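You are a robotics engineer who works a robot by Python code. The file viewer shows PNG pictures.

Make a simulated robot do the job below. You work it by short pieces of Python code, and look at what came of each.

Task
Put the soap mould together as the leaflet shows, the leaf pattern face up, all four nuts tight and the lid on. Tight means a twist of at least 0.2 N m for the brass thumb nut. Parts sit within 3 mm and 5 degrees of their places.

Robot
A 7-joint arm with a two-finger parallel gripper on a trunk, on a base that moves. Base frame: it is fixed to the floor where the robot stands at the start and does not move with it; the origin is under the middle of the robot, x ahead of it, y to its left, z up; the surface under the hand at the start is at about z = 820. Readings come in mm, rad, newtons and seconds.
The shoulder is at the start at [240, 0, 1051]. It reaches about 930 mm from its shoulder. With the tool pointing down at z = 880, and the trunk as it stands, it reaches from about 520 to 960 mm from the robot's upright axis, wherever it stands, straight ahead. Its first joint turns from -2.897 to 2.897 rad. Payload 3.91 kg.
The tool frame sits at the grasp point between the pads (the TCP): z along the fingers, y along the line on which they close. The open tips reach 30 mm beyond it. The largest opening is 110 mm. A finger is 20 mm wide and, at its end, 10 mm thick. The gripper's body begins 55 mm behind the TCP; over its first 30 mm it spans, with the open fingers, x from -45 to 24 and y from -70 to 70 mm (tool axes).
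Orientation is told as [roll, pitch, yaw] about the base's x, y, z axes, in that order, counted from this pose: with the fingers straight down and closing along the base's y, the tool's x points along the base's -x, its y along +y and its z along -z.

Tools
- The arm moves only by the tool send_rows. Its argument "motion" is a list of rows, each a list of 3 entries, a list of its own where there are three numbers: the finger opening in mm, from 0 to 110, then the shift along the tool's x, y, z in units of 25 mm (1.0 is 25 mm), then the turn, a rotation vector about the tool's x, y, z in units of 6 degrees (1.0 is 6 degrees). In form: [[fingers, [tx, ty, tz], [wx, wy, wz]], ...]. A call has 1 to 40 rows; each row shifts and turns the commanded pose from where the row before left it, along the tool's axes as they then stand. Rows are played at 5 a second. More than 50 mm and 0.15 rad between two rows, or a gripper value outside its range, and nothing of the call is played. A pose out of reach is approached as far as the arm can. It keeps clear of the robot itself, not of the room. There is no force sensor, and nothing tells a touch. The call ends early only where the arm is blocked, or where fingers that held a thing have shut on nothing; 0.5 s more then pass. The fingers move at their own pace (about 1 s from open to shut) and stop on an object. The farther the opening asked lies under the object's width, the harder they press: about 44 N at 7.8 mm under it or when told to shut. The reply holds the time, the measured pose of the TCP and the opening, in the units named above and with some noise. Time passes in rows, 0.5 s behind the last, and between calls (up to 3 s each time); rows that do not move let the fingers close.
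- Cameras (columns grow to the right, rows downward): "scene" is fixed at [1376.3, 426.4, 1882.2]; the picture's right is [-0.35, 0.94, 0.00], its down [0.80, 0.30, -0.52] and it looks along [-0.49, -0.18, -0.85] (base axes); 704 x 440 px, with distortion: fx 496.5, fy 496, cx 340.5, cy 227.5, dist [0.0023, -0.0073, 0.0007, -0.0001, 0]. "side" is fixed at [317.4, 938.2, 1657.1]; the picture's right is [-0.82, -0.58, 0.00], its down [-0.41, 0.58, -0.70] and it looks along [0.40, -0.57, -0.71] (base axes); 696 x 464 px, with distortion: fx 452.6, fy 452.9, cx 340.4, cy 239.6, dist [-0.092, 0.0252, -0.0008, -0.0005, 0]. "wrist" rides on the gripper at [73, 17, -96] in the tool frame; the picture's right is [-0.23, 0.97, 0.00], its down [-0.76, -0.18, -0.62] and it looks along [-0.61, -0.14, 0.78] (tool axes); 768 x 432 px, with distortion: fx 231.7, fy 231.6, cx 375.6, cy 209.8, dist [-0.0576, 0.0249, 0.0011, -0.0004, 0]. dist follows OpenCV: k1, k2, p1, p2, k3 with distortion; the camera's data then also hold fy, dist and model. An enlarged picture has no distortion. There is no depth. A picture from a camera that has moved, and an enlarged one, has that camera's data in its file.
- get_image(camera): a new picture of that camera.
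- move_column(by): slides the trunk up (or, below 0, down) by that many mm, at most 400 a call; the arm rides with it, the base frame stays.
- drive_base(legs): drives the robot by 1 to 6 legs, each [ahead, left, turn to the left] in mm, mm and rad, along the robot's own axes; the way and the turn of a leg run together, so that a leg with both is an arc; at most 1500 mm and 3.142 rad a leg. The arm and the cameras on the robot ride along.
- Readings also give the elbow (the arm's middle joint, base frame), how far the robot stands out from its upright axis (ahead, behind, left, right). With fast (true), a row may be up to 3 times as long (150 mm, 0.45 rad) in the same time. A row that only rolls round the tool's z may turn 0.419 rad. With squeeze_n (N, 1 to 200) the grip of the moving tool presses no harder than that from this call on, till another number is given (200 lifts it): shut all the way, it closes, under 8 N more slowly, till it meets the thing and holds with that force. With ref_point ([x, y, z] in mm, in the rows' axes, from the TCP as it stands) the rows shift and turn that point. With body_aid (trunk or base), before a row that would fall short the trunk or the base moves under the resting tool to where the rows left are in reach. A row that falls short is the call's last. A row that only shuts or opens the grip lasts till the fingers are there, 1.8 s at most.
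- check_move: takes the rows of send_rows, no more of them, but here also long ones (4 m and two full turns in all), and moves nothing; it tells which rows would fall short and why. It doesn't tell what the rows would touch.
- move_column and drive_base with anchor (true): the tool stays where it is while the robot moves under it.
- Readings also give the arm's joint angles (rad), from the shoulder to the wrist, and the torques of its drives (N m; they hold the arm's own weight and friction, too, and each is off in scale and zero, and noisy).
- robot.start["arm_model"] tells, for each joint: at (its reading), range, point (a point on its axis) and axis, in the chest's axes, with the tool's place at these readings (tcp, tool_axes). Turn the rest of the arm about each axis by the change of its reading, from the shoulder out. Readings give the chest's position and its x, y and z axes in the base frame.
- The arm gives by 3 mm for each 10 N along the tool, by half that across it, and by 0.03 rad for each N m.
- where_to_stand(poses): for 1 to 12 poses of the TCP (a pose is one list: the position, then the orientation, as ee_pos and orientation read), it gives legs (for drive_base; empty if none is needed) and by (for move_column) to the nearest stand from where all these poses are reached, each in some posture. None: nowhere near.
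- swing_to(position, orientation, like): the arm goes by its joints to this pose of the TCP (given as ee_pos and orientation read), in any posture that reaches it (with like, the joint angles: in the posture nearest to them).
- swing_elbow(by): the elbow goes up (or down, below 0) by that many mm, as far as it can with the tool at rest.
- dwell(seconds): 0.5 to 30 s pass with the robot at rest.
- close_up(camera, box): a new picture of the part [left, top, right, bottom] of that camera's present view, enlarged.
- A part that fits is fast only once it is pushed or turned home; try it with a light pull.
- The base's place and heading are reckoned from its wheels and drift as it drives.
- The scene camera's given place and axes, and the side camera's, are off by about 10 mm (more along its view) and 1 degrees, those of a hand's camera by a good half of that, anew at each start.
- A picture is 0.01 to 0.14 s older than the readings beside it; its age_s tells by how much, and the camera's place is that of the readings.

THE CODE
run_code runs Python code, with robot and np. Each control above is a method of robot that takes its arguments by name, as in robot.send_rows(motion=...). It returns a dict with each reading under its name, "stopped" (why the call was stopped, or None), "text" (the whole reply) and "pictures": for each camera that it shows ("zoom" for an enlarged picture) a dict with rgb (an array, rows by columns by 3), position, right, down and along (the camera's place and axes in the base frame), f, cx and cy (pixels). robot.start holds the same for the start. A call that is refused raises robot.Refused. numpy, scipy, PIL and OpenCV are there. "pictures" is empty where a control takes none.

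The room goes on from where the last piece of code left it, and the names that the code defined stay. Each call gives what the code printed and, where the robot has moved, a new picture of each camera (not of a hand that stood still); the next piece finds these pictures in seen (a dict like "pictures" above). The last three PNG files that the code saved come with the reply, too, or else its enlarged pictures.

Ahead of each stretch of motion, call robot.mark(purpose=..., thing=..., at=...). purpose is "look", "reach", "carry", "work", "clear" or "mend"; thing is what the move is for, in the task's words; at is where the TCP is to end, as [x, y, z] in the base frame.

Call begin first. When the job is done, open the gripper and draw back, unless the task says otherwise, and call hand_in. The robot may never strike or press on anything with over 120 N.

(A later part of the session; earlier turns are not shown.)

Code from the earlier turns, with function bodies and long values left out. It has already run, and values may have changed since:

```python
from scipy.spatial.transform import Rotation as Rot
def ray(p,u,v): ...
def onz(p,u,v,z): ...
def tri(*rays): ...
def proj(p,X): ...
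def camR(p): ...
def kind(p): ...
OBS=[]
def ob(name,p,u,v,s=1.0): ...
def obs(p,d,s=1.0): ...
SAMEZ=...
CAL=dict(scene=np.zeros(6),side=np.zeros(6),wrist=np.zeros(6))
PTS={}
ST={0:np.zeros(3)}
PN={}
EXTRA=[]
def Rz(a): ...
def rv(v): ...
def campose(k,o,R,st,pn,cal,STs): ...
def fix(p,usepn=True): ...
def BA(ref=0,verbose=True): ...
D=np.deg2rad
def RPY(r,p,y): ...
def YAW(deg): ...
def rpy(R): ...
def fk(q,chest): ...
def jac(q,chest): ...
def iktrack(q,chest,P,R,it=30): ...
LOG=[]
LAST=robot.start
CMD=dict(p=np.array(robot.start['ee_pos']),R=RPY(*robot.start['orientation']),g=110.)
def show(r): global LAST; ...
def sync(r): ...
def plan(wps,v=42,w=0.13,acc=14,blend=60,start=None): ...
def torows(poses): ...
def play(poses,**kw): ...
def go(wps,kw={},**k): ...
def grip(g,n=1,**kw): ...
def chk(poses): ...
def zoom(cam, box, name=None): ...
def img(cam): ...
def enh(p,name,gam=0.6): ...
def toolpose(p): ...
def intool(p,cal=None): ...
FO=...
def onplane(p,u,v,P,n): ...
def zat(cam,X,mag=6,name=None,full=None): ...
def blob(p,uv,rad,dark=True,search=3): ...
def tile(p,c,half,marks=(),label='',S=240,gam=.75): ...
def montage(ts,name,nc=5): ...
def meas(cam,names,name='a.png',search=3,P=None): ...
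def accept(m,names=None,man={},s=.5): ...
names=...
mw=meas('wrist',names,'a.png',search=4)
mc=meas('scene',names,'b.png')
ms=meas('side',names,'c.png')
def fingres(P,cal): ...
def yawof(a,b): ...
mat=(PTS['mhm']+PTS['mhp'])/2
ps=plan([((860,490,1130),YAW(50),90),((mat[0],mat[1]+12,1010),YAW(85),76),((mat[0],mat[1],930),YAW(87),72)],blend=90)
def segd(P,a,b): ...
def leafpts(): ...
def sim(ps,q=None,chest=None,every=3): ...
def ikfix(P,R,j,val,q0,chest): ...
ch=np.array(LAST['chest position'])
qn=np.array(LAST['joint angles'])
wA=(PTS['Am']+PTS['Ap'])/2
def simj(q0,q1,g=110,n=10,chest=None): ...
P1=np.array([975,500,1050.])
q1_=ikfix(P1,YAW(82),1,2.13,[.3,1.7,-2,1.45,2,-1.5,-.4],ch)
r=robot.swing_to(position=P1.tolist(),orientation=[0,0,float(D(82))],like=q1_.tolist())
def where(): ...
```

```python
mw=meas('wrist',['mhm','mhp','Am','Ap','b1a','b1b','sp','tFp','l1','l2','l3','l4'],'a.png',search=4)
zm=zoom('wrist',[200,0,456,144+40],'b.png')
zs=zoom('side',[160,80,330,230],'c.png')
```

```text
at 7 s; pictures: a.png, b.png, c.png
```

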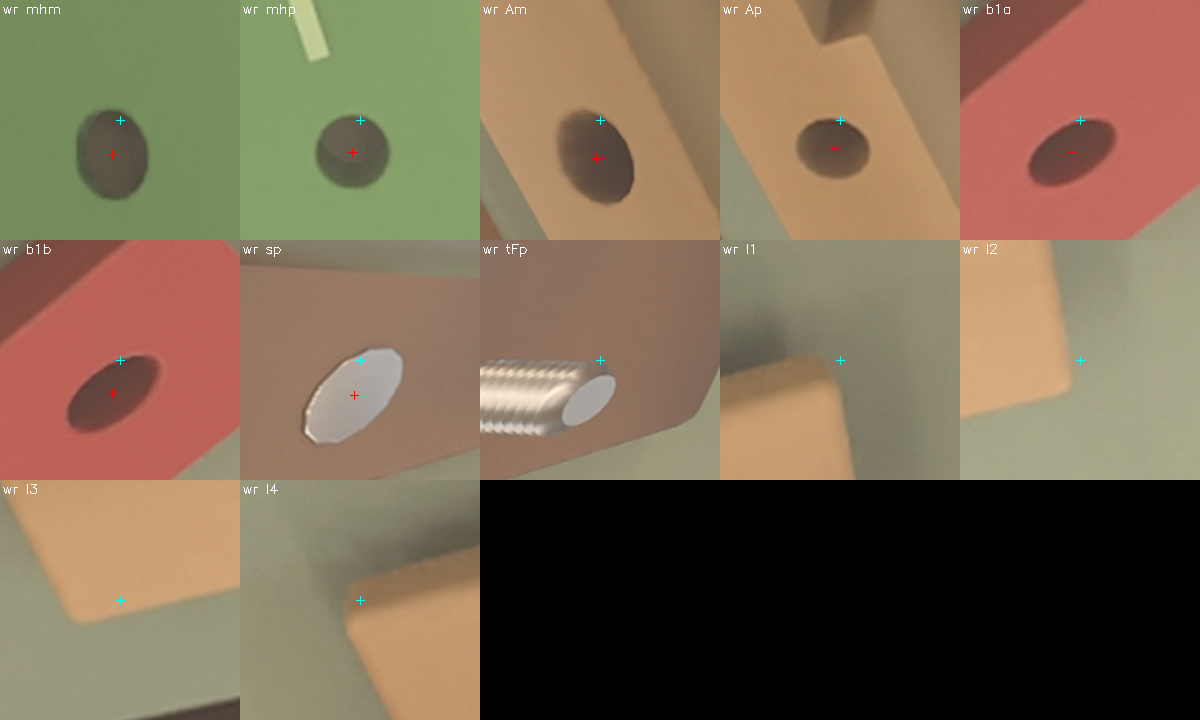

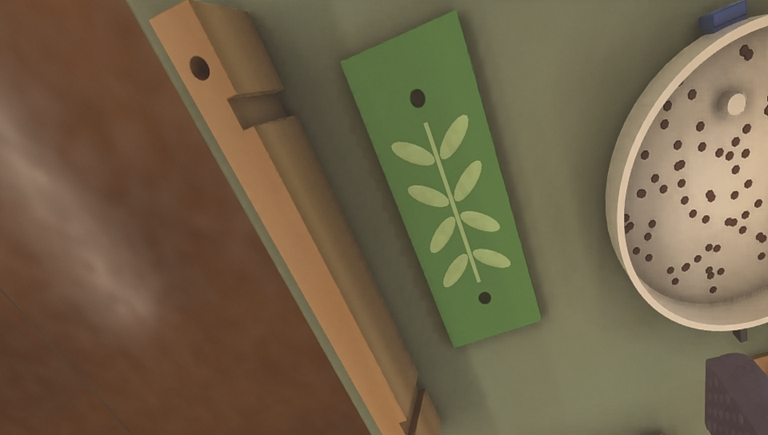

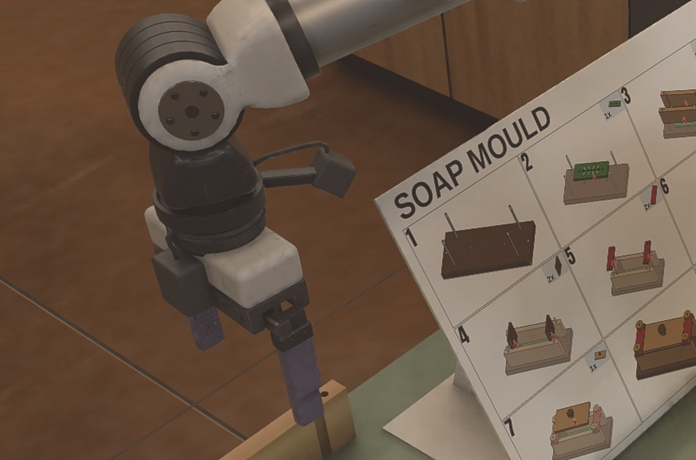

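```python
accept(mw,['mhm','mhp','Ap','b1a','b1b'],dict(Am=(595.5,157),sp=(353,395.5),tFp=(589,400)))
BA(ref=1); print(PN)
for k in names: print(k,PTS[k])
zt=PTS['mhm'][2]; Z=fix(zm); cs=np.array([onz(Z,*uv,zt) for uv in [(340,62),(457,11),(541,320),(454,348)]]); print(cs,np.linalg.norm(cs-np.roll(cs,1,0),axis=1),cs.mean(0))
for uv in [(150,21),(190,0),(228,98),(244,129)]: print(onz(Z,*uv,PTS['Am'][2]))
mat=(PTS['mhm']+PTS['mhp'])/2; print(mat,yawof('mhm','mhp'))
p,R=toolpose(zm)
for X in [(9.5,-55.4,30),(-9.5,-55.4,30),(73,17,-96),(100,22,-110)]: print(proj(fix(zs),p+R@X))
zz=zat('side',cs[2],name='a.png'); zz2=zat('scene',cs[3],name='b.png')
print(proj(fix(zz),[cs[2],cs[2]-[0,0,6]]),proj(fix(zz2),[cs[3],cs[3]-[0,0,6]]))
```

```text
rms 0.30822468499478234 
 {'scene': array([-2.47,  9.04,  1.25, -0.76, -7.17, 11.25]), 'side': array([ -6.2 ,  -6.72, -13.9 ,  -8.89,  -1.18,  -3.  ]), 'wrist': array([ -0.75,  -5.61,  -0.9 , -14.  ,  -5.19,  -0.29])} {0: array([ 3.93,  0.22, -0.96]), 1: array([-0., -0.,  0.])}
{(np.float64(482.1), np.float64(29.3), np.float64(1245.0)): array([ 0.  ,  0.  ,  0.49, -0.1 , -0.23, -0.  ]), (np.float64(690.8), np.float64(273.9), np.float64(1350.6)): array([ 0.15,  0.31,  0.18,  1.05, -0.45,  0.13]), (np.float64(947.3), np.float64(430.7), np.float64(1146.4)): array([-0.2 , -0.32, -0.8 , -0.7 , -0.78,  0.17])}
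mhm [985.74 424.2  826.39]
mhp [991.14 524.2  826.37]
Am [1054.32  385.04  878.27]
Ap [1062.67  579.36  878.27]
Bm [ 547.93 -524.06  878.27]
Bp [ 567.41 -330.43  878.28]
b1a [715.6  697.75 826.64]
b1b [655.31 648.06 826.63]
b2a [ 920.66 -113.05  826.64]
b2b [ 842.21 -113.8   826.64]
n0 [782.42 362.26 832.68]
n1 [1016.9  -115.39  832.68]
n2 [1023.04 -225.72  832.68]
n3 [1013.86 -351.17  832.67]
sm [665.76 303.09 837.46]
sp [679.29 553.36 837.47]
pm [669.78 378.12 841.64]
pp [675.21 478.12 841.64]
tNm [628.11 333.2  916.92]
tNp [638.75 527.28 916.94]
tFm [706.24 328.9  916.93]
tFp [716.71 523.2  916.95]
[[1013.18  399.05  826.39]
 [ 955.36  402.79  826.39]
 [ 964.    549.24  826.39]
 [1021.07  546.43  826.39]] [147.59  57.95 146.71  57.13] [988.4  474.38 826.39]
[1062.14  367.3   878.27]
[1044.12  368.15  878.27]
[1050.2   396.7   878.27]
[1050.83  407.49  878.27]
[988.44 474.2  826.38] 86.90628446853171
[[224.85 337.96]]
[[203.31 349.86]]
[[324.07 197.26]]
[[356.97 166.27]]
[[352.11 227.37]
 [354.93 236.61]] [[351.86 221.02]
 [348.63 225.85]]
at 7 s; pictures: a.png, b.png
```

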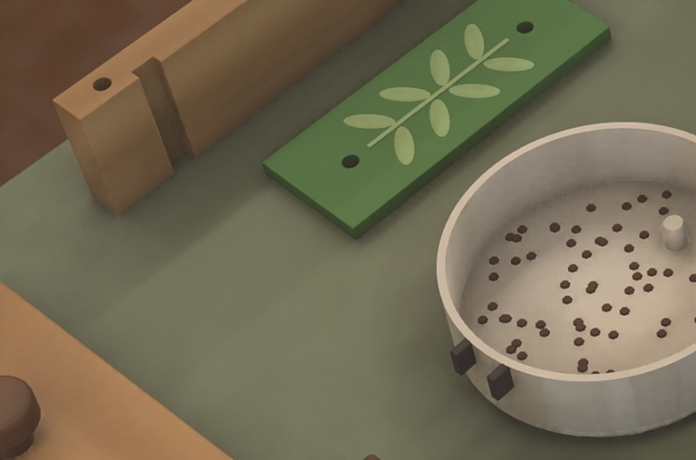

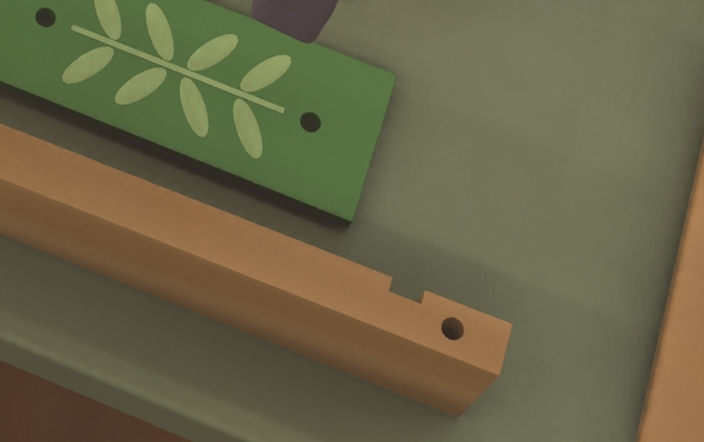

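```python
ps=plan([((mat[0],mat[1]+3,970),YAW(86.9),74),((mat[0],mat[1],905),YAW(86.9),72)],v=36)
sim(ps); play(ps); where()
mw=meas('wrist',['mhm','mhp','Am','Ap','b1a','b1b','sp','tFp','tNp','pp'],'a.png',search=4)
```

```text
0 [ 976.  498. 1043.] [ 0.21  2.05 -1.92  1.42  2.12 -1.34 -0.39] err 0.000 elb [ 773.  206. 1313.] clear up 146 fore 158 wr 123 hand 66
3 [988. 478. 963.] [ 0.23  1.94 -2.    1.44  2.02 -1.23 -0.47] err 0.000 elb [ 788.  196. 1274.] clear up 115 fore 87 wr 82 hand 25
6 [988. 474. 905.] [ 0.22  1.86 -2.06  1.43  1.96 -1.15 -0.46] err 0.000 elb [ 797.  198. 1244.] clear up 92 fore 47 wr 78 hand 22
t 9.0 stopped None ee [988.6, 476.0, 906.4] ori [ 0.11  0.   86.86] g 72.9 | cmd [988.44 474.2  905.  ] [ 0.   0.  86.9]
  q [0.264, 1.761, -1.922, 1.428, 1.826, -1.26, -0.424] tau [0.68, 17.49, 7.68, -0.65, -0.21, -0.1, -0.25] elbow [800.4, 184.2, 1210.4] chest [348.1, 244.0, 1157.9]
  cam-tool [987.92 475.34 904.96] [ 0.27  0.02 86.79]  minus cmd [-0.52  1.14 -0.04] [-0.    0.27 -0.11]
at 9 s; pictures: scene, wrist, side, a.png
```

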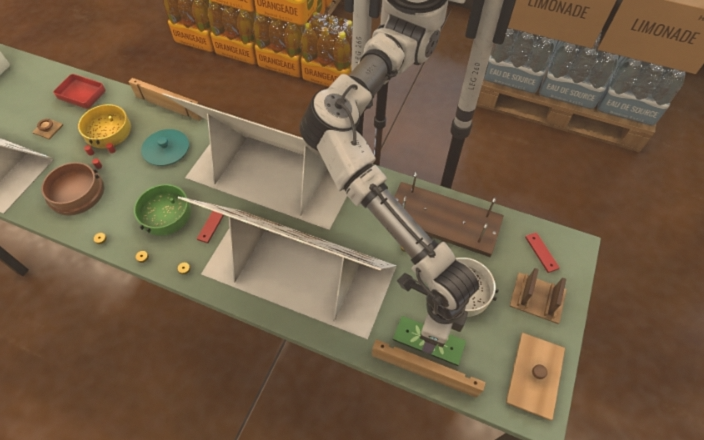

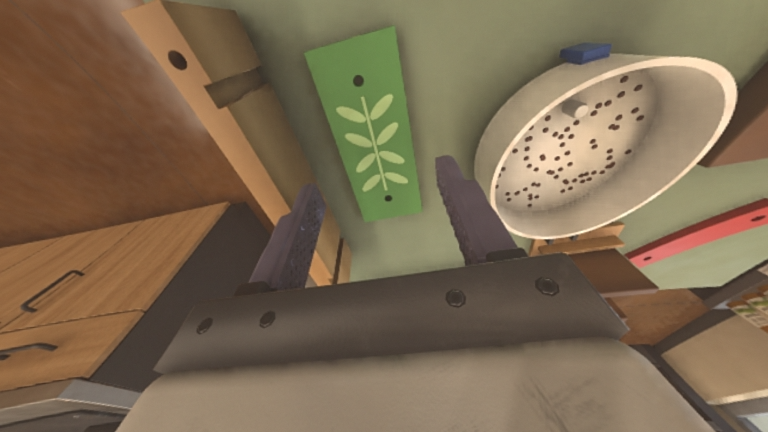

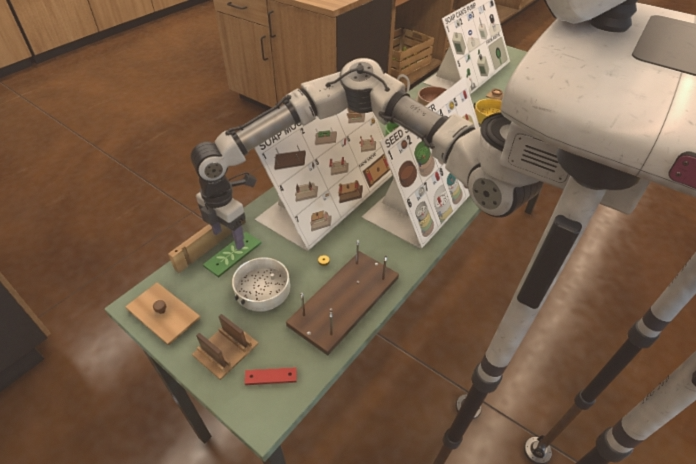

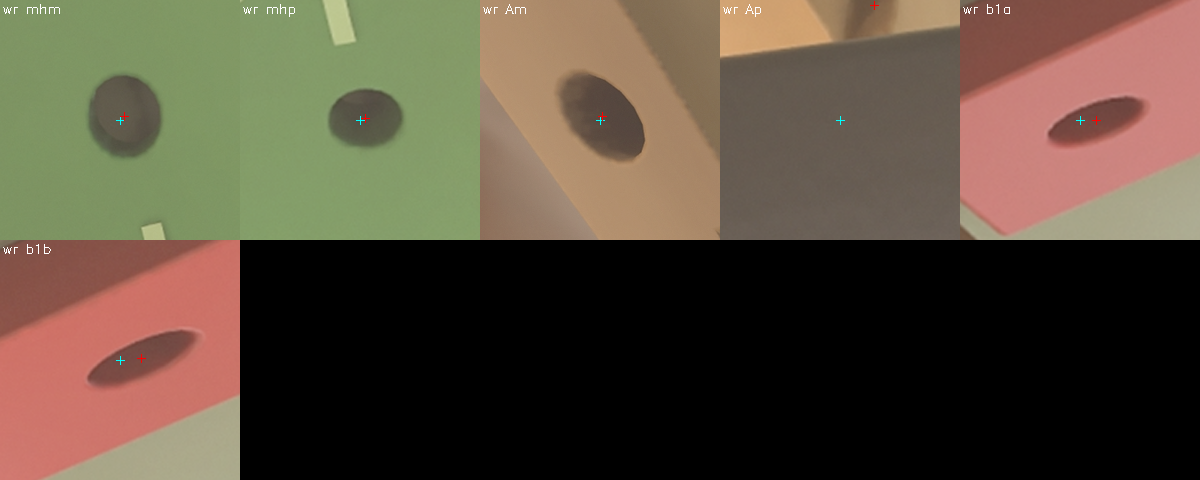

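```python
accept(mw,['mhm','mhp','b1a','b1b'],dict(Am=(600.5,116)))
f1=zoom("wrist",[290,140,470,241]); enh(f1,'a.png')
print(proj(intool(f1),[(9.5,36.9,30),(-9.5,36.9,30),(9.5,-36.9,30),(-9.5,-36.9,30)]))
BA(ref=1); print(PN)
for k in names[:4]+names[-6:]: print(k,PTS[k])
for p,uv,X in FO: print(X,onz(intool(p),*uv,30))
zs=zoom('side',[180,40,500,250],'b.png')
ch=np.array([348.5,243.7,1156.6]); q=np.array(LAST['joint angles']); print(proj(fix(zs),fk(q,ch)[2]), zs['f'], (fk(q,ch)[2]-zs['position'])@zs['along'])
for v in (-1.85,-1.95,-2.2):
    q=ikfix((mat[0],mat[1],851),YAW(87),2,v,q,ch); sim([(np.array((mat[0],mat[1],851)),YAW(87),70)],q); pts=fk(q,ch)[2]; print(segd(leafpts(),pts[4],pts[5]))
```

```text
[[615.14  82.37]
 [624.13 195.37]
 [114.09 185.47]
 [159.88 282.87]]
rms 0.30815749721848756 
 {'scene': array([-2.51,  8.86,  2.18, -0.58, -7.04, 11.42]), 'side': array([ -6.32,  -7.07, -13.11,  -8.96,  -0.93,  -2.93]), 'wrist': array([ -0.68,  -5.59,  -0.93, -13.88,  -5.68,  -0.06])} {0: array([ 4.03,  0.52, -0.8 ]), 1: array([-0., -0.,  0.])}
{(np.float64(482.1), np.float64(29.3), np.float64(1245.0)): array([ 0.  ,  0.  ,  0.54, -0.04, -0.26, -0.  ]), (np.float64(690.8), np.float64(273.9), np.float64(1350.6)): array([ 0.15,  0.31,  0.13,  1.15, -0.42,  0.34]), (np.float64(947.3), np.float64(430.7), np.float64(1146.4)): array([-0.37, -0.47, -0.69, -0.73, -0.34,  0.45]), (np.float64(966.7), np.float64(403.7), np.float64(1000.9)): array([ 0.14,  0.13, -0.05,  0.05, -0.54, -0.52])}
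mhm [985.38 424.   826.83]
mhp [990.81 523.88 826.8 ]
Am [1053.89  384.86  878.66]
Ap [1062.27  578.96  878.66]
pm [669.73 378.03 842.12]
pp [675.18 477.92 842.12]
tNm [628.1  333.17 917.33]
tNp [638.78 527.04 917.35]
tFm [706.16 328.86 917.34]
tFp [716.66 522.95 917.36]
(10, 54.9, 30) [ 9.84 55.74 30.  ]
(-10, 54.9, 30) [-9.05 55.81 30.  ]
(10, -54.9, 30) [  9.23 -55.68  30.  ]
(-10, -54.9, 30) [ -9.82 -55.8   30.  ]
[[732.79 210.25]
 [698.94 311.17]
 [606.83 236.12]
 [396.7  107.07]
 [281.3  142.4 ]
 [ 68.76 267.05]
 [ 83.06 322.77]] 957.2 [736.77 808.02 850.76 945.24 949.74 928.25 977.98]
0 [988. 474. 851.] [ 0.28  1.58 -1.85  1.4   1.63 -1.3  -0.4 ] err 0.000 elb [ 804.  178. 1152.] clear up 12 fore 13 wr 79 hand 24
52.85175416089253
0 [988. 474. 851.] [ 0.25  1.66 -1.95  1.4   1.73 -1.21 -0.41] err 0.000 elb [ 805.  187. 1177.] clear up 34 fore 17 wr 79 hand 24
58.27712946102699
0 [988. 474. 851.] [ 0.15  1.83 -2.2   1.4   1.99 -1.03 -0.48] err 0.000 elb [ 802.  218. 1230.] clear up 85 fore 30 wr 79 hand 24
73.10344306459791
at 9 s; pictures: a.png, b.png
```

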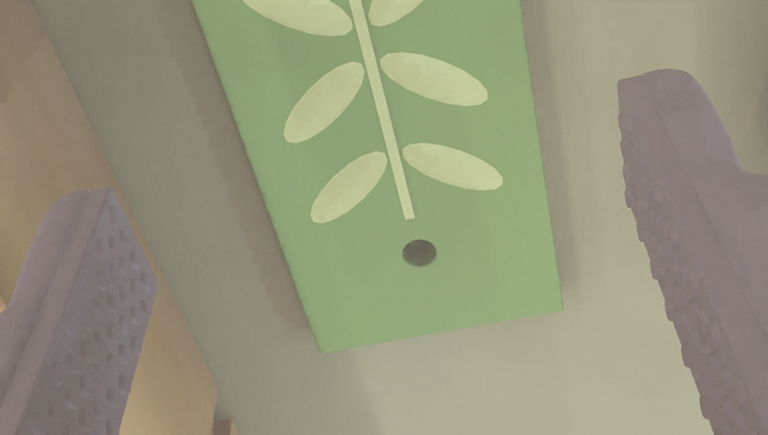

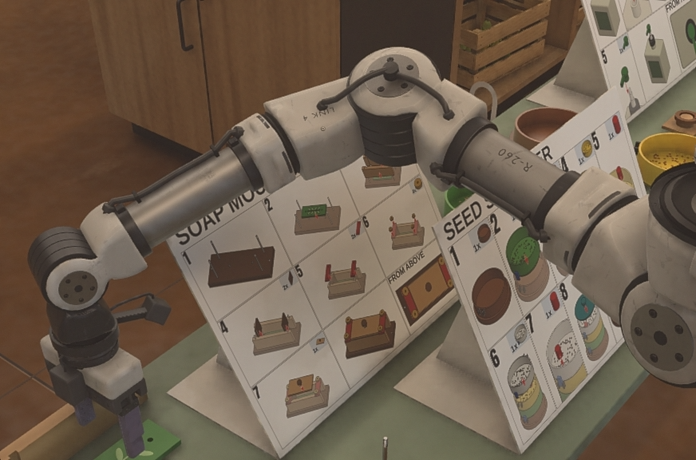

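```python
FO+=[(f1,(617.5,81),(10,36.45,30)),(f1,(110,187),(10,-36.45,30)),(f1,(156,281),(-10,-36.45,30))]
mat=(PTS['mhm']+PTS['mhp'])/2
robot.mark(purpose="reach",thing="leaf pattern mat",at=[float(mat[0]),float(mat[1]),851.5])
show(robot.swing_elbow(by=50)); where()
go([((mat[0]+.3,mat[1]-.5,851.6),YAW(86.9),72)],v=25,acc=10); where()
```

```text
t 9.9 stopped None ee [988.3, 476.2, 906.1] ori [ 0.23  0.   86.86] g 72.9 | cmd [988.44 474.2  905.  ] [ 0.   0.  86.9]
  q [0.169, 1.934, -2.178, 1.428, 2.084, -1.077, -0.503] tau [0.54, 18.32, 6.18, -2.77, -0.09, -0.14, -0.29] elbow [790.7, 214.9, 1265.9] chest [347.9, 244.1, 1158.4]
  cam-tool [987.63 475.53 904.65] [ 0.28  0.02 86.77]  minus cmd [-0.81  1.33 -0.35] [-0.01  0.29 -0.13]
t 11.2 stopped None ee [989.4, 474.2, 849.2] ori [ 0.23  0.   86.86] g 72.9 | cmd [988.39 473.44 851.6 ] [ 0.   0.  86.9]
  q [0.192, 1.782, -2.121, 1.4, 1.915, -1.086, -0.45] tau [0.75, 18.74, 6.82, -1.35, -0.22, -0.12, -0.22] elbow [805.4, 207.6, 1216.2] chest [348.2, 244.0, 1157.4]
  cam-tool [988.52 473.87 849.91] [ 0.33  0.05 86.71]  minus cmd [ 0.13  0.43 -1.69] [-0.03  0.33 -0.19]
at 11 s; pictures: scene, wrist, side
```

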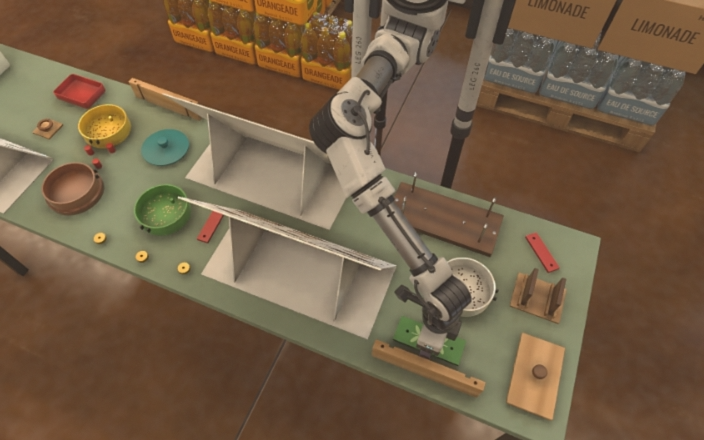

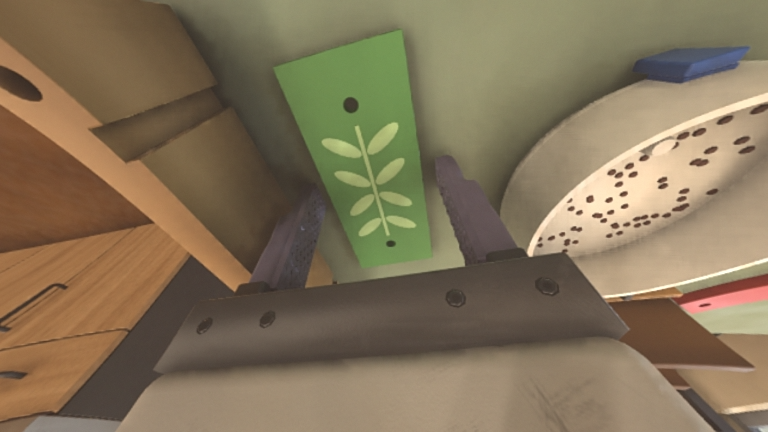

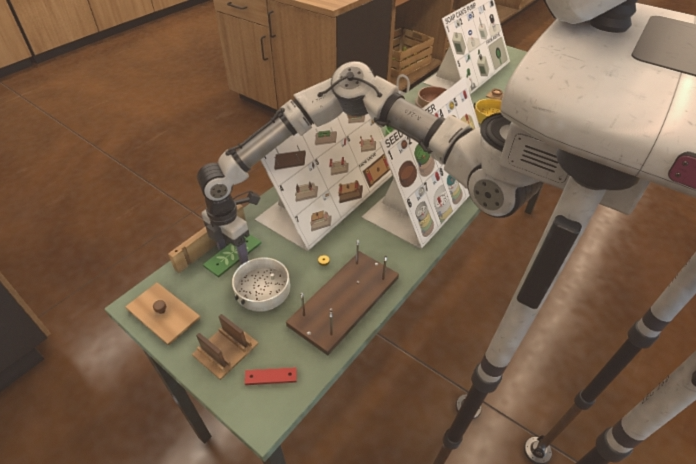

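```python
mw=meas('wrist',['mhm','mhp','b1a'],'a.png'); accept(mw)
BA(ref=1); print(list(PN.values()))
for k in names[:4]+names[-6:]: print(k,PTS[k])
up=np.array([0,0,1.])
play([(CMD['p']+up*1.2,CMD['R'],66),(CMD['p']+up*1.2,CMD['R'],0)],squeeze_n=35); where()
mw=meas('wrist',['mhm','mhp'],'b.png')
for n in mw: print(n,onz(intool(mw[n]['p']),*mw[n]['uv'],toolpose(mw[n]['p'])[0][2]-PTS[n][2]))
```

```text
rms 0.3038045236278878 
 {'scene': array([-3.12,  8.45,  1.7 , -0.78, -6.59, 12.62]), 'side': array([ -7.47,  -7.12, -13.55,  -8.92,   0.1 ,  -2.05]), 'wrist': array([ -0.45,  -5.46,  -1.21, -13.77,  -6.75,   0.51])} {0: array([ 3.67,  0.87, -1.06]), 1: array([-0., -0.,  0.])}
[array([ 0.  ,  0.  ,  0.53,  0.07, -0.28, -0.  ]), array([ 0.16,  0.24,  0.17,  1.36, -0.52,  0.2 ]), array([-0.08, -0.63, -0.73, -0.74, -0.39,  0.17]), array([ 0.49, -0.1 , -0.14,  0.04, -0.4 , -0.82]), array([-0.7 ,  0.42,  0.08, -0.08, -0.25,  0.68])]
mhm [985.6  423.72 826.88]
mhp [991.16 523.64 826.85]
Am [1054.09  384.48  878.77]
Ap [1062.72  578.66  878.77]
pm [669.81 378.13 842.18]
pp [675.4  478.05 842.18]
tNm [628.11 333.33 917.45]
tNp [639.05 527.25 917.46]
tFm [706.18 328.93 917.45]
tFp [716.94 523.07 917.48]
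t 12.2 stopped None ee [988.9, 473.8, 853.7] ori [ 0.11  0.   86.86] g 57.0 | cmd [988.39 473.44 852.8 ] [ 0.   0.  86.9]
  q [0.194, 1.785, -2.117, 1.403, 1.915, -1.089, -0.45] tau [0.29, 18.52, 7.04, -1.8, -0.17, -0.15, -0.27] elbow [804.8, 205.6, 1214.4] chest [348.2, 244.0, 1157.4]
  cam-tool [989.25 473.93 853.26] [ 0.28  0.02 86.75]  minus cmd [0.86 0.5  0.46] [-0.    0.28 -0.15]
mhm [50.45 -0.09 26.38]
mhp [-50.3    0.02  26.41]
at 12 s; pictures: scene, wrist, side, a.png, b.png
```

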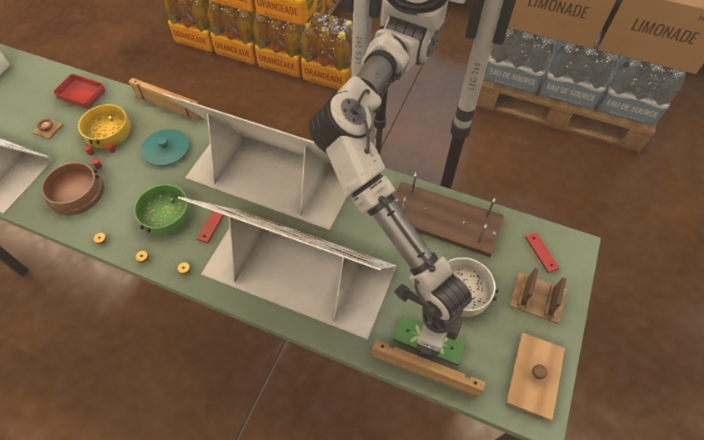

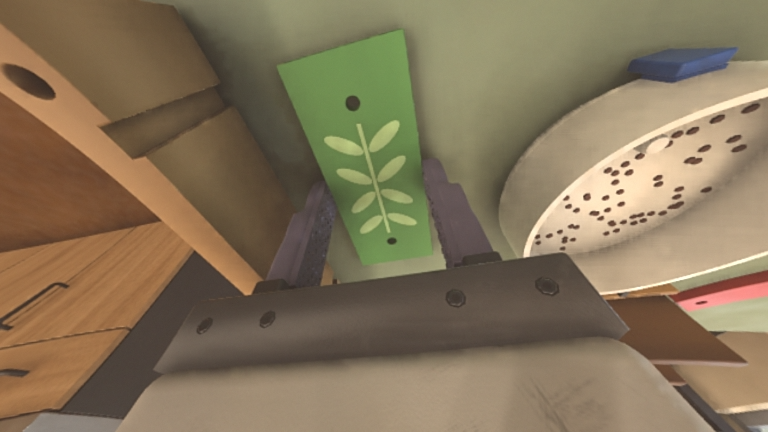

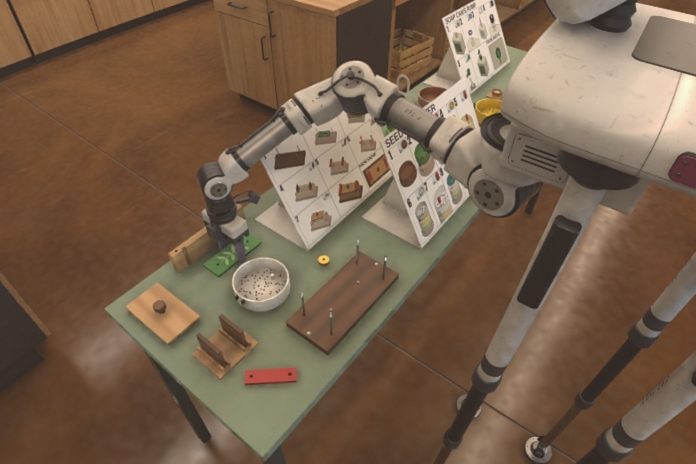

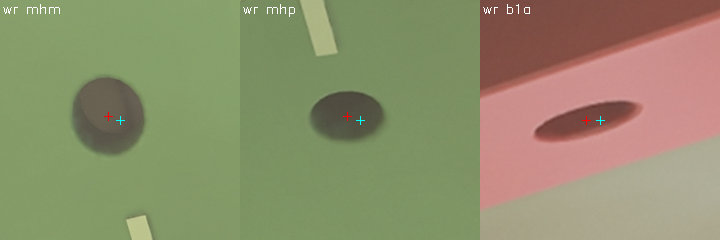

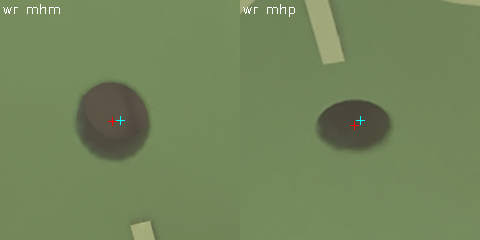

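```python
def swivel(q,ch=np.zeros(3)):
    pts=fk(q,ch)[2]; s,e,w=pts[1],pts[3],pts[5]; a=(w-s)/np.linalg.norm(w-s); u=up-a*a[2];u/=np.linalg.norm(u); r_=np.cross(a,u)
    return np.rad2deg(np.arctan2((e-s)@r_,(e-s)@u))
for c,r in LOG: print(r['t'],round(swivel(r['joint angles']),1),r['joint angles'])
pc=(PTS['pm']+PTS['pp'])/2; my=yawof('pm','pp'); print(pc,my,yawof('tNm','tNp'),yawof('tFm','tFp'))
ps=plan([((988,478,975),None,None),((790,470,990),None,None),((pc[0],pc[1],985),YAW(my),None),((pc[0],pc[1],893),None,None)],v=36,acc=10)
sim(ps+[(np.array([pc[0],pc[1],868]),YAW(my),0)],every=2)
```

```text
1.9 90.1 [1.114, 1.941, -0.885, 2.039, 2.255, -1.943, 1.192]
4.7 90.1 [1.114, 1.941, -0.885, 2.037, 2.255, -1.944, 1.19]
7.1 57.3 [0.218, 2.061, -1.916, 1.412, 2.128, -1.347, -0.389]
9.0 67.7 [0.264, 1.761, -1.922, 1.428, 1.826, -1.26, -0.424]
9.9 50.4 [0.169, 1.934, -2.178, 1.428, 2.084, -1.077, -0.503]
11.2 57.7 [0.192, 1.782, -2.121, 1.4, 1.915, -1.086, -0.45]
12.2 57.8 [0.194, 1.785, -2.117, 1.403, 1.915, -1.089, -0.45]
[672.6  428.09 842.18] 86.79788360281503 86.77033456386133 86.82760442756502
0 [988. 474. 858.] [ 0.19  1.79 -2.11  1.41  1.91 -1.09 -0.45] err 0.000 elb [ 803.  205. 1219.] clear up 73 fore 28 wr 78 hand 22
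2 [988. 475. 898.] [ 0.21  1.85 -2.07  1.43  1.96 -1.14 -0.46] err 0.000 elb [ 797.  201. 1241.] clear up 90 fore 45 wr 80 hand 23
4 [972. 477. 962.] [ 0.25  1.96 -2.    1.51  2.02 -1.2  -0.43] err 0.000 elb [ 784.  190. 1282.] clear up 120 fore 91 wr 82 hand 24
6 [908. 475. 981.] [ 0.33  2.07 -1.95  1.75  2.04 -1.15 -0.29] err 0.000 elb [ 764.  170. 1317.] clear up 147 fore 129 wr 102 hand 65
8 [840. 472. 986.] [ 0.39  2.15 -1.9   1.98  2.04 -1.08 -0.14] err 0.000 elb [ 745.  159. 1346.] clear up 170 fore 172 wr 139 hand 98
10 [773. 462. 988.] [ 0.46  2.16 -1.8   2.19  1.98 -1.08  0.03] err 0.000 elb [ 734.  139. 1352.] clear up 176 fore 173 wr 182 hand 127
12 [708. 441. 986.] [ 0.54  2.16 -1.7   2.4   1.92 -1.07  0.21] err 0.000 elb [ 724.  119. 1355.] clear up 181 fore 168 wr 223 hand 164
14 [673. 428. 938.] [ 0.47  2.14 -1.84  2.51  1.73 -0.97  0.39] err 0.000 elb [ 739.  133. 1343.] clear up 169 fore 146 wr 213 hand 154
16 [673. 428. 899.] [ 0.39  2.07 -1.99  2.5   1.58 -0.93  0.48] err 0.000 elb [ 758.  150. 1318.] clear up 149 fore 123 wr 206 hand 147
18 [673. 428. 868.] [ 0.34  2.01 -2.08  2.47  1.46 -0.92  0.54] err 0.000 elb [ 772.  161. 1295.] clear up 130 fore 104 wr 191 hand 133
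at 12 s; pictures: none, as the robot has not moved
```

```python
robot.mark(purpose="carry",thing="leaf pattern mat",at=[float(pc[0]),float(pc[1]),868.])
go([((988,478,975),None,None),((790,470,990),None,None),((pc[0],pc[1],985),YAW(my),None),((pc[0],pc[1],960),None,None)],v=36,acc=10); where(); print(swivel(LAST['joint angles']))
def T2W(X):
    p,R=toolpose(img('wrist')); return p+np.array(X)@R.T
HP=dict(PTS); HP['hm'],HP['hp']=T2W([(50.3,0,26.4),(-50.2,0,26.4)])
mw=meas('wrist',['hm','hp','b1a','b1b','sp','tFp','tNp','pp','pm','n0','Am','Ap'],'a.png',P=HP)
```

```text
t 13.9 stopped stopped in row 6: the held thing left the tool; the commanded pose is now the measured one ee [963.8, 478.8, 965.8] ori [-0.17 -0.06 86.8 ] g 33.4 | cmd [672.6  428.09 960.  ] [ 0.   0.  86.8]
  q [0.298, 1.908, -1.899, 1.543, 1.932, -1.269, -0.379] tau [0.17, 17.52, 7.65, -1.4, -0.21, -0.13, -0.24] elbow [788.1, 176.4, 1261.0] chest [348.3, 244.0, 1157.4]
t: 13.9
ee_pos: [963.8, 478.8, 965.8]
orientation: [-0.003, -0.001, 1.515]
gripper_width: 33.4
joint angles: [0.298, 1.908, -1.899, 1.543, 1.932, -1.269, -0.379]
joint torques: [0.17, 17.52, 7.65, -1.4, -0.21, -0.13, -0.24]
elbow: [788.1, 176.4, 1261.0]
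joints allow a turn about the tool's z of: [3.491, -2.618]
trunk travel left (down, up): [-671.0, 11.0]
robot x, y, heading: [212.8, 245.1, 0.003]
stands out: [813.0, 340.0, 340.0, 340.0]
chest position: [348.3, 244.0, 1157.4]
chest axes: [[1.0, 0.0019, -0.0002], [-0.0019, 1.0, 0.0], [0.0002, 0.0, 1.0]]
stopped in row 6: the held thing left the tool; the commanded pose is now the measured one
  cam-tool [963.8  477.68 965.11] [-0.17  0.01 86.68]  minus cmd [291.2   49.59   5.11] [-0.02 -0.17 -0.12]
63.331999422553565
at 14 s; pictures: scene, wrist, side, a.png
```

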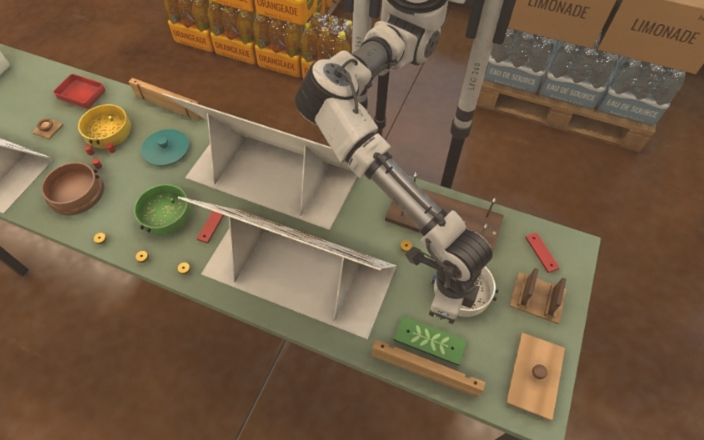

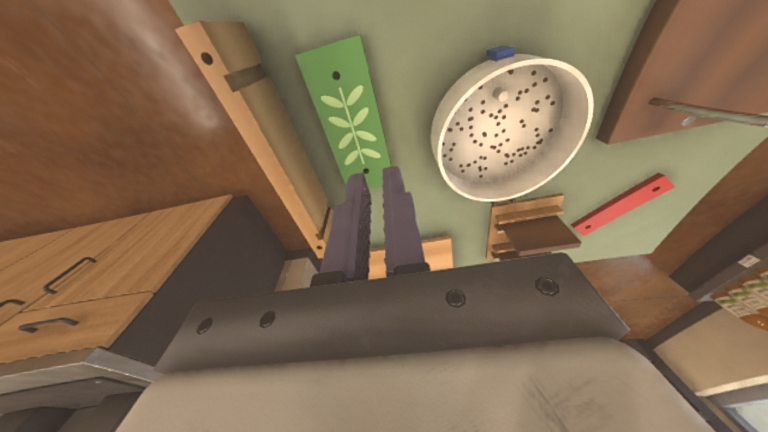

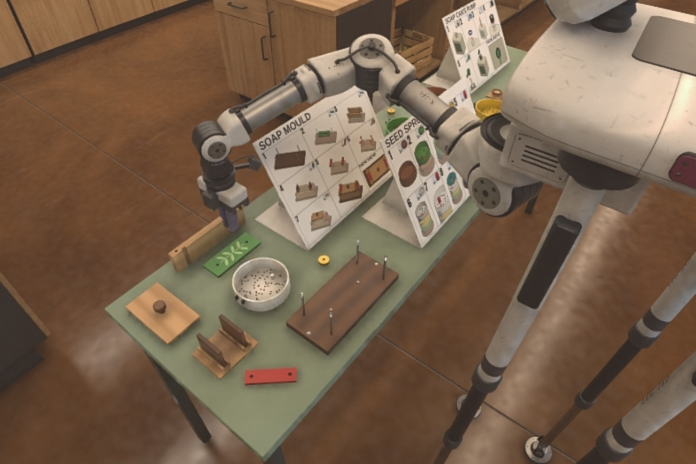

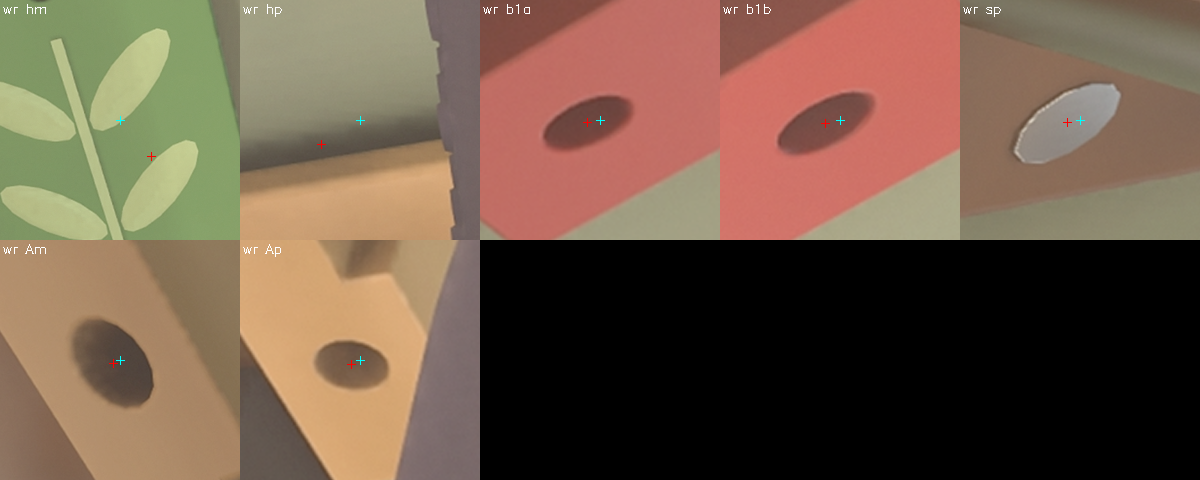

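```python
accept(mw,['b1a','b1b','Ap'],dict(sp=(1067,123),Am=(112.5,363)))
def retire(*ns):
    for n in ns:
        k=0
        while n+'_%d'%k in PTS: k+=1
        m=n+'_%d'%k; PTS[m]=PTS[n].copy()
        for o in OBS:
            if o['n']==n:o['n']=m
        for l,s in SAMEZ:
            if n in l: l.append(m)
retire('mhm','mhp')
p,R=toolpose(img('wrist')); CMD['p']=p; CMD['R']=RPY(*LAST['orientation']); CMD['g']=30
mw=meas('wrist',['mhm','mhp'],'a.png'); mc=meas('scene',['mhm','mhp'],'b.png'); ms=meas('side',['mhm','mhp'],'c.png')
accept(mw,['mhm']);accept(mc);accept(ms)
BA(ref=1); print(list(PN.values()))
for k in names[:4]+['mhm_0','mhp_0']+names[-6:]: print(k,PTS[k])
zat('side',p-[0,0,20],name='b.png'); zat('scene',p-[0,0,20],name='c.png');
```

```text
rms 0.2952018303943278 
 {'scene': array([-3.5 ,  8.7 ,  1.17, -0.86, -6.29, 12.98]), 'side': array([ -8.06,  -7.15, -13.94,  -8.98,   0.29,  -1.67]), 'wrist': array([ -0.47,  -5.45,  -1.16, -13.81,  -6.65,   0.86])} {0: array([ 3.74,  0.94, -1.16]), 1: array([-0., -0.,  0.])}
[array([ 0.  ,  0.  ,  0.54, -0.  , -0.27, -0.  ]), array([ 0.27,  0.31,  0.2 ,  1.29, -0.73,  0.01]), array([ 0.29, -0.58, -0.67, -0.7 , -0.9 , -0.08]), array([ 0.92, -0.03, -0.16, -0.02, -0.79, -1.08]), array([-0.26,  0.51,  0.05, -0.18, -0.58,  0.43]), array([-0.19,  0.03, -0.12,  0.03,  0.19,  0.  ]), array([-0.28,  0.01, -0.18, -0.12,  0.28,  0.2 ]), array([-0.11, -0.04,  0.1 ,  0.03,  0.21,  0.11]), array([-0.09, -0.05, -0.02, -0.05,  0.08, -0.  ]), array([-0.18, -0.1 ,  0.12,  0.03,  0.3 ,  0.29]), array([-0.19, -0.07,  0.09,  0.04,  0.25,  0.29])]
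mhm [985.91 425.26 826.77]
mhp [990.49 525.35 826.76]
Am [1054.6   384.53  878.7 ]
Ap [1063.32  578.81  878.7 ]
mhm_0 [986.09 423.82 826.78]
mhp_0 [991.71 523.79 826.74]
pm [670.15 378.36 842.04]
pp [675.78 478.32 842.04]
tNm [628.41 333.54 917.34]
tNp [639.44 527.54 917.35]
tFm [706.49 329.09 917.34]
tFp [717.35 523.32 917.37]
at 15 s; pictures: a.png, b.png, c.png
```

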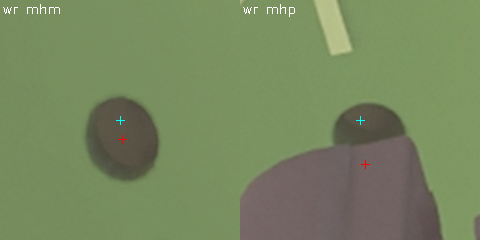

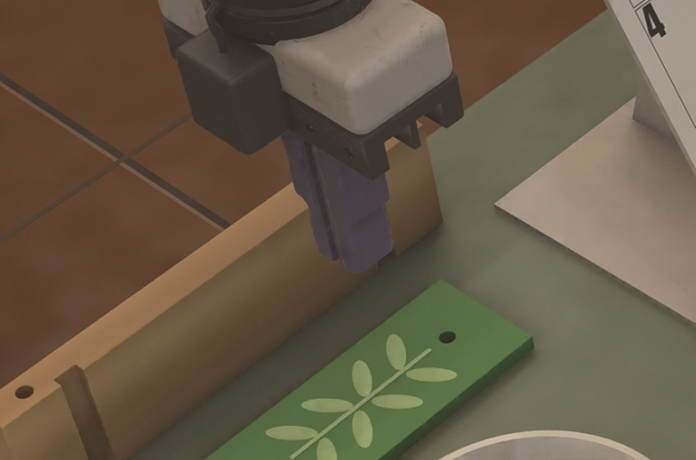

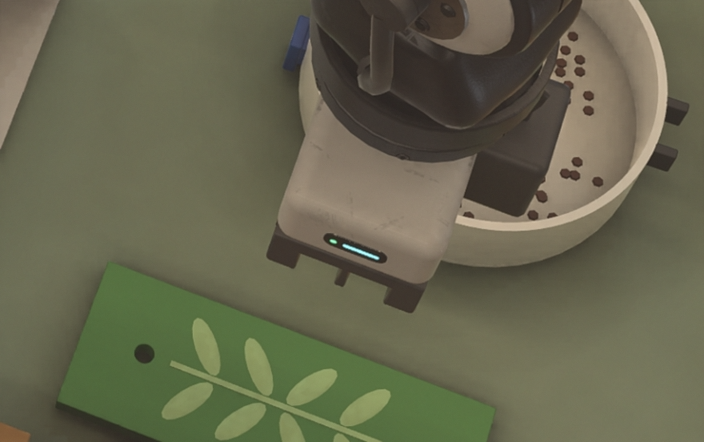

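```python
def mergepids():
    seenp=[]
    for o in OBS:
        if o['k']!='wrist': continue
        for pid,R,st in seenp:
            if st==o['st'] and np.linalg.norm(np.array(pid)-o['pid'])<.8: o['pid']=pid;break
        else: seenp.append((o['pid'],o['R'],o['st']))
    for k in list(PN):
        if k not in [s[0] for s in seenp]: del PN[k]
mergepids()
def fix(p,usepn=True):
    pn=None
    if usepn:
        for k,v in PN.items():
            if np.linalg.norm(np.array(k)-p['position'])<.8: pn=v
    q=dict(p); o,R=campose(kind(p),np.array(p['position'],float),camR(p),p.get('stand',0),pn,CAL,ST)
    q['position']=o;q['right'],q['down'],q['along']=R.T; return q
def play(poses,**kw):
    for i in range(0,len(poses),40):
        c_=poses[i:i+40]; r=robot.send_rows(motion=torows(c_),**kw)
        CMD['p'],CMD['R'],CMD['g']=c_[-1]; show(r)
        if r['stopped']:
            sync(r); raise RuntimeError(r['stopped'])
    return r
mat=(PTS['mhm']+PTS['mhp'])/2
robot.mark(purpose="mend",thing="leaf pattern mat",at=[float(mat[0]),float(mat[1]),849.5])
show(robot.swing_elbow(by=65))
go([((mat[0],mat[1],925),YAW(87.4),72),((mat[0],mat[1]-.5,849.5),None,72)],v=25,acc=8,kw=dict(squeeze_n=200)); where()
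mw=meas('wrist',['mhm','mhp','b1a'],'a.png'); zat('side',CMD['p']-[36,0,25],name='b.png');
```

```text
t 15.6 stopped None ee [963.6, 479.0, 965.9] ori [-0.17 -0.06 86.8 ] g 0.0 | cmd [963.62 477.66 965.18] [-0.17 -0.06 86.8 ]
  q [0.178, 2.119, -2.196, 1.541, 2.229, -1.063, -0.504] tau [0.42, 17.07, 5.88, -3.27, -0.13, -0.18, -0.26] elbow [765.8, 215.3, 1323.3] chest [348.4, 243.5, 1156.3]
t 17.5 stopped None ee [988.5, 476.1, 850.5] ori [-0.06  0.   87.55] g 71.5 | cmd [988.2 474.8 849.5] [ 0.   0.  87.4]
  q [0.175, 1.799, -2.152, 1.4, 1.941, -1.059, -0.466] tau [0.25, 17.08, 6.23, -1.71, -0.09, -0.23, -0.33] elbow [806.5, 214.0, 1221.3] chest [348.5, 244.6, 1155.9]
  cam-tool [988.31 474.88 850.22] [ 0.07 -0.06 87.4 ]  minus cmd [0.11 0.08 0.72] [ 0.06  0.07 -0.  ]
at 18 s; pictures: scene, wrist, side, a.png, b.png
```

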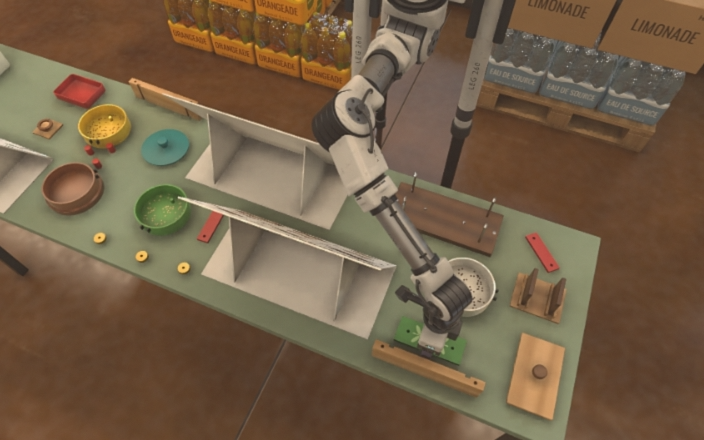

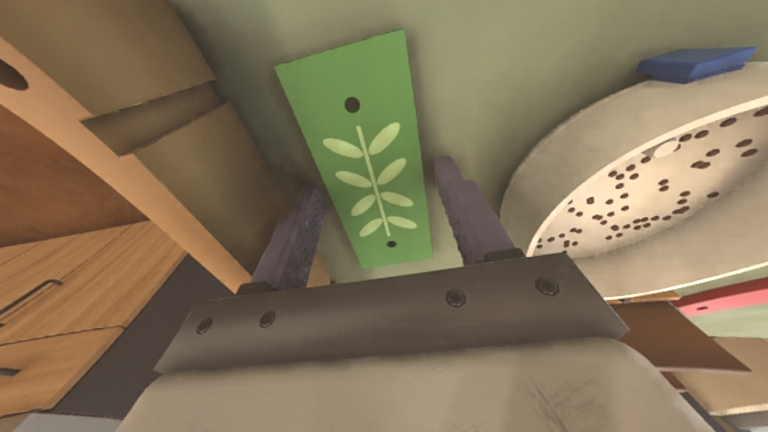

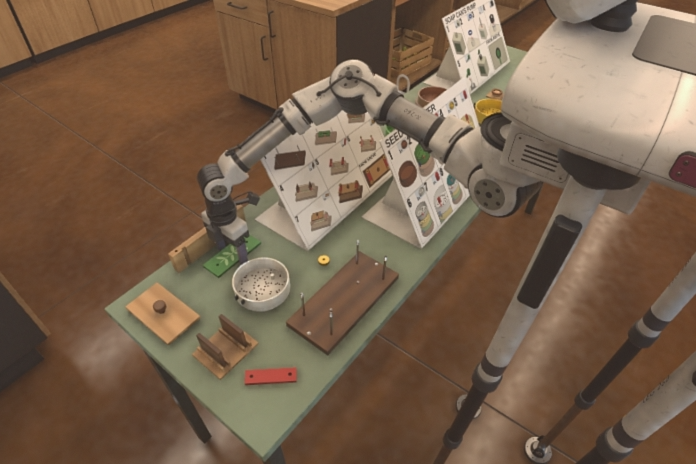

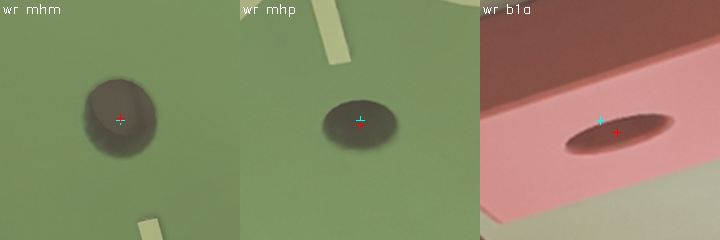

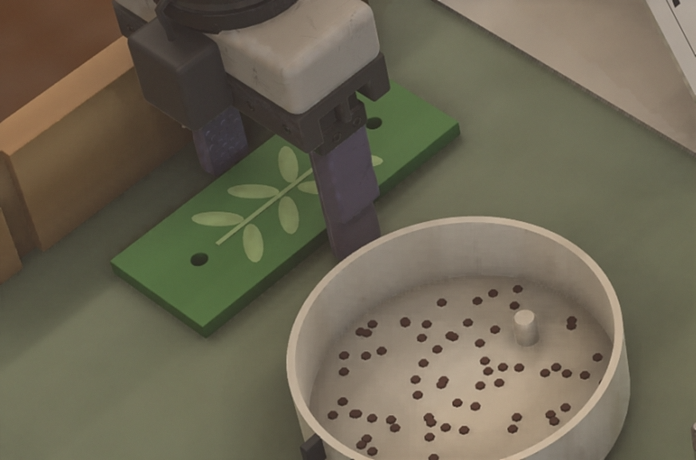

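```python
accept(mw)
play([(CMD['p'],CMD['R'],0)]); where()
robot.mark(purpose="carry",thing="leaf pattern mat",at=[float(pc[0]),float(pc[1]),866.])
def held(Xs,name='a.png'):
    HP={'h%d'%i:x for i,x in enumerate(T2W(Xs))}
    m=meas('wrist',list(HP),name,P=HP); out=[]
    for (n,d),X in zip(m.items(),Xs):
        if d['uv'] is not None: out.append(onz(intool(d['p']),*d['uv'],X[2])); print(n,out[-1])
    return np.array(out)
h0=held([(50,0,23.3),(-50,0,23.3)])
```

```text
t 18.8 stopped None ee [988.2, 476.2, 850.5] ori [-0.06  0.   87.55] g 56.9 | cmd [988.2 474.8 849.5] [ 0.   0.  87.4]
  q [0.175, 1.799, -2.152, 1.401, 1.939, -1.059, -0.466] tau [0.23, 17.31, 5.94, -1.16, -0.07, -0.22, -0.26] elbow [806.5, 214.0, 1221.3] chest [348.5, 244.7, 1155.8]
  cam-tool [988.04 475.05 850.21] [ 0.05 -0.05 87.39]  minus cmd [-0.16  0.25  0.71] [ 0.05  0.05 -0.01]
h0 [50.6   0.01 23.3 ]
h1 [-50.19  -0.21  23.3 ]
at 19 s; pictures: scene, wrist, side, a.png
```

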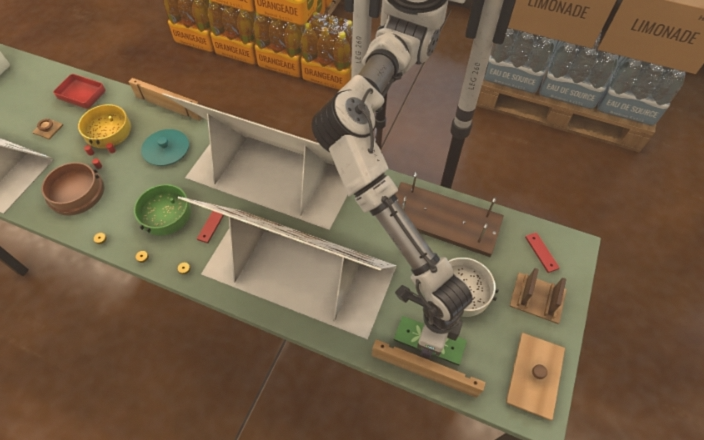

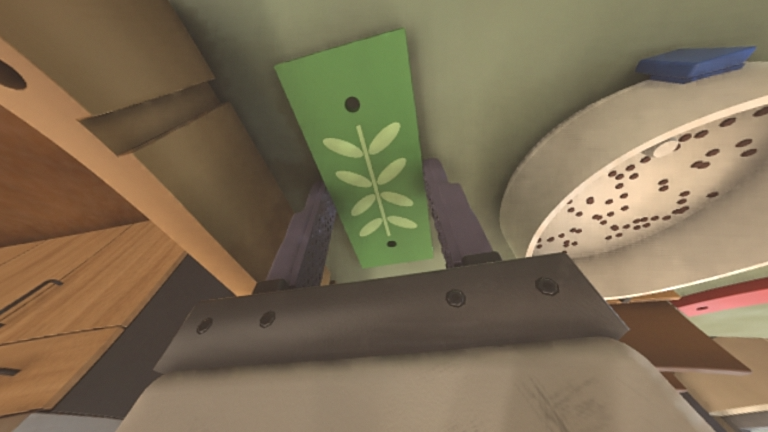

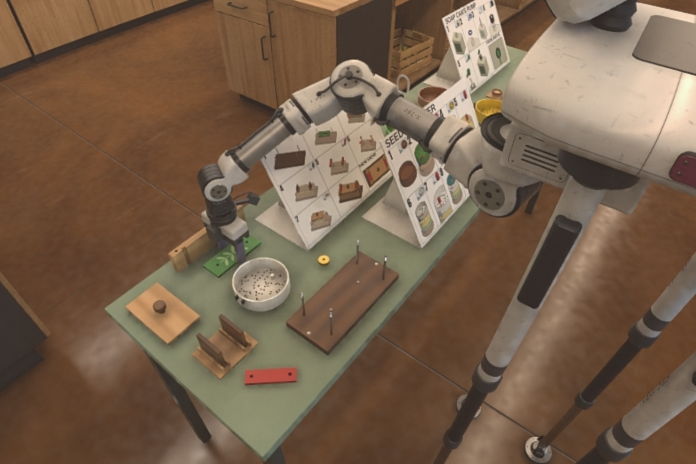

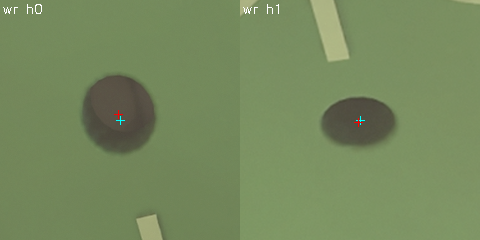

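```python
go([(CMD['p']+up*30,None,0)],v=14,acc=6); where()
h1=held([(50,0,23.3),(-50,0,23.3)]); zat('side',CMD['p']-[0,0,25],name='b.png');
```

```text
t 20.2 stopped None ee [987.1, 476.3, 879.4] ori [-0.06  0.   87.55] g 56.9 | cmd [988.2 474.8 879.5] [ 0.   0.  87.4]
  q [0.197, 1.84, -2.108, 1.424, 1.955, -1.105, -0.466] tau [0.56, 19.14, 7.29, -1.89, -0.08, -0.25, -0.29] elbow [796.4, 207.4, 1235.2] chest [348.7, 244.8, 1155.8]
  cam-tool [988.95 475.44 880.61] [ 0.02  0.04 87.5 ]  minus cmd [0.75 0.64 1.11] [-0.04  0.02  0.1 ]
h0 [50.6  -0.01 23.3 ]
h1 [-50.15  -0.24  23.3 ]
at 20 s; pictures: scene, wrist, side, a.png, b.png
```

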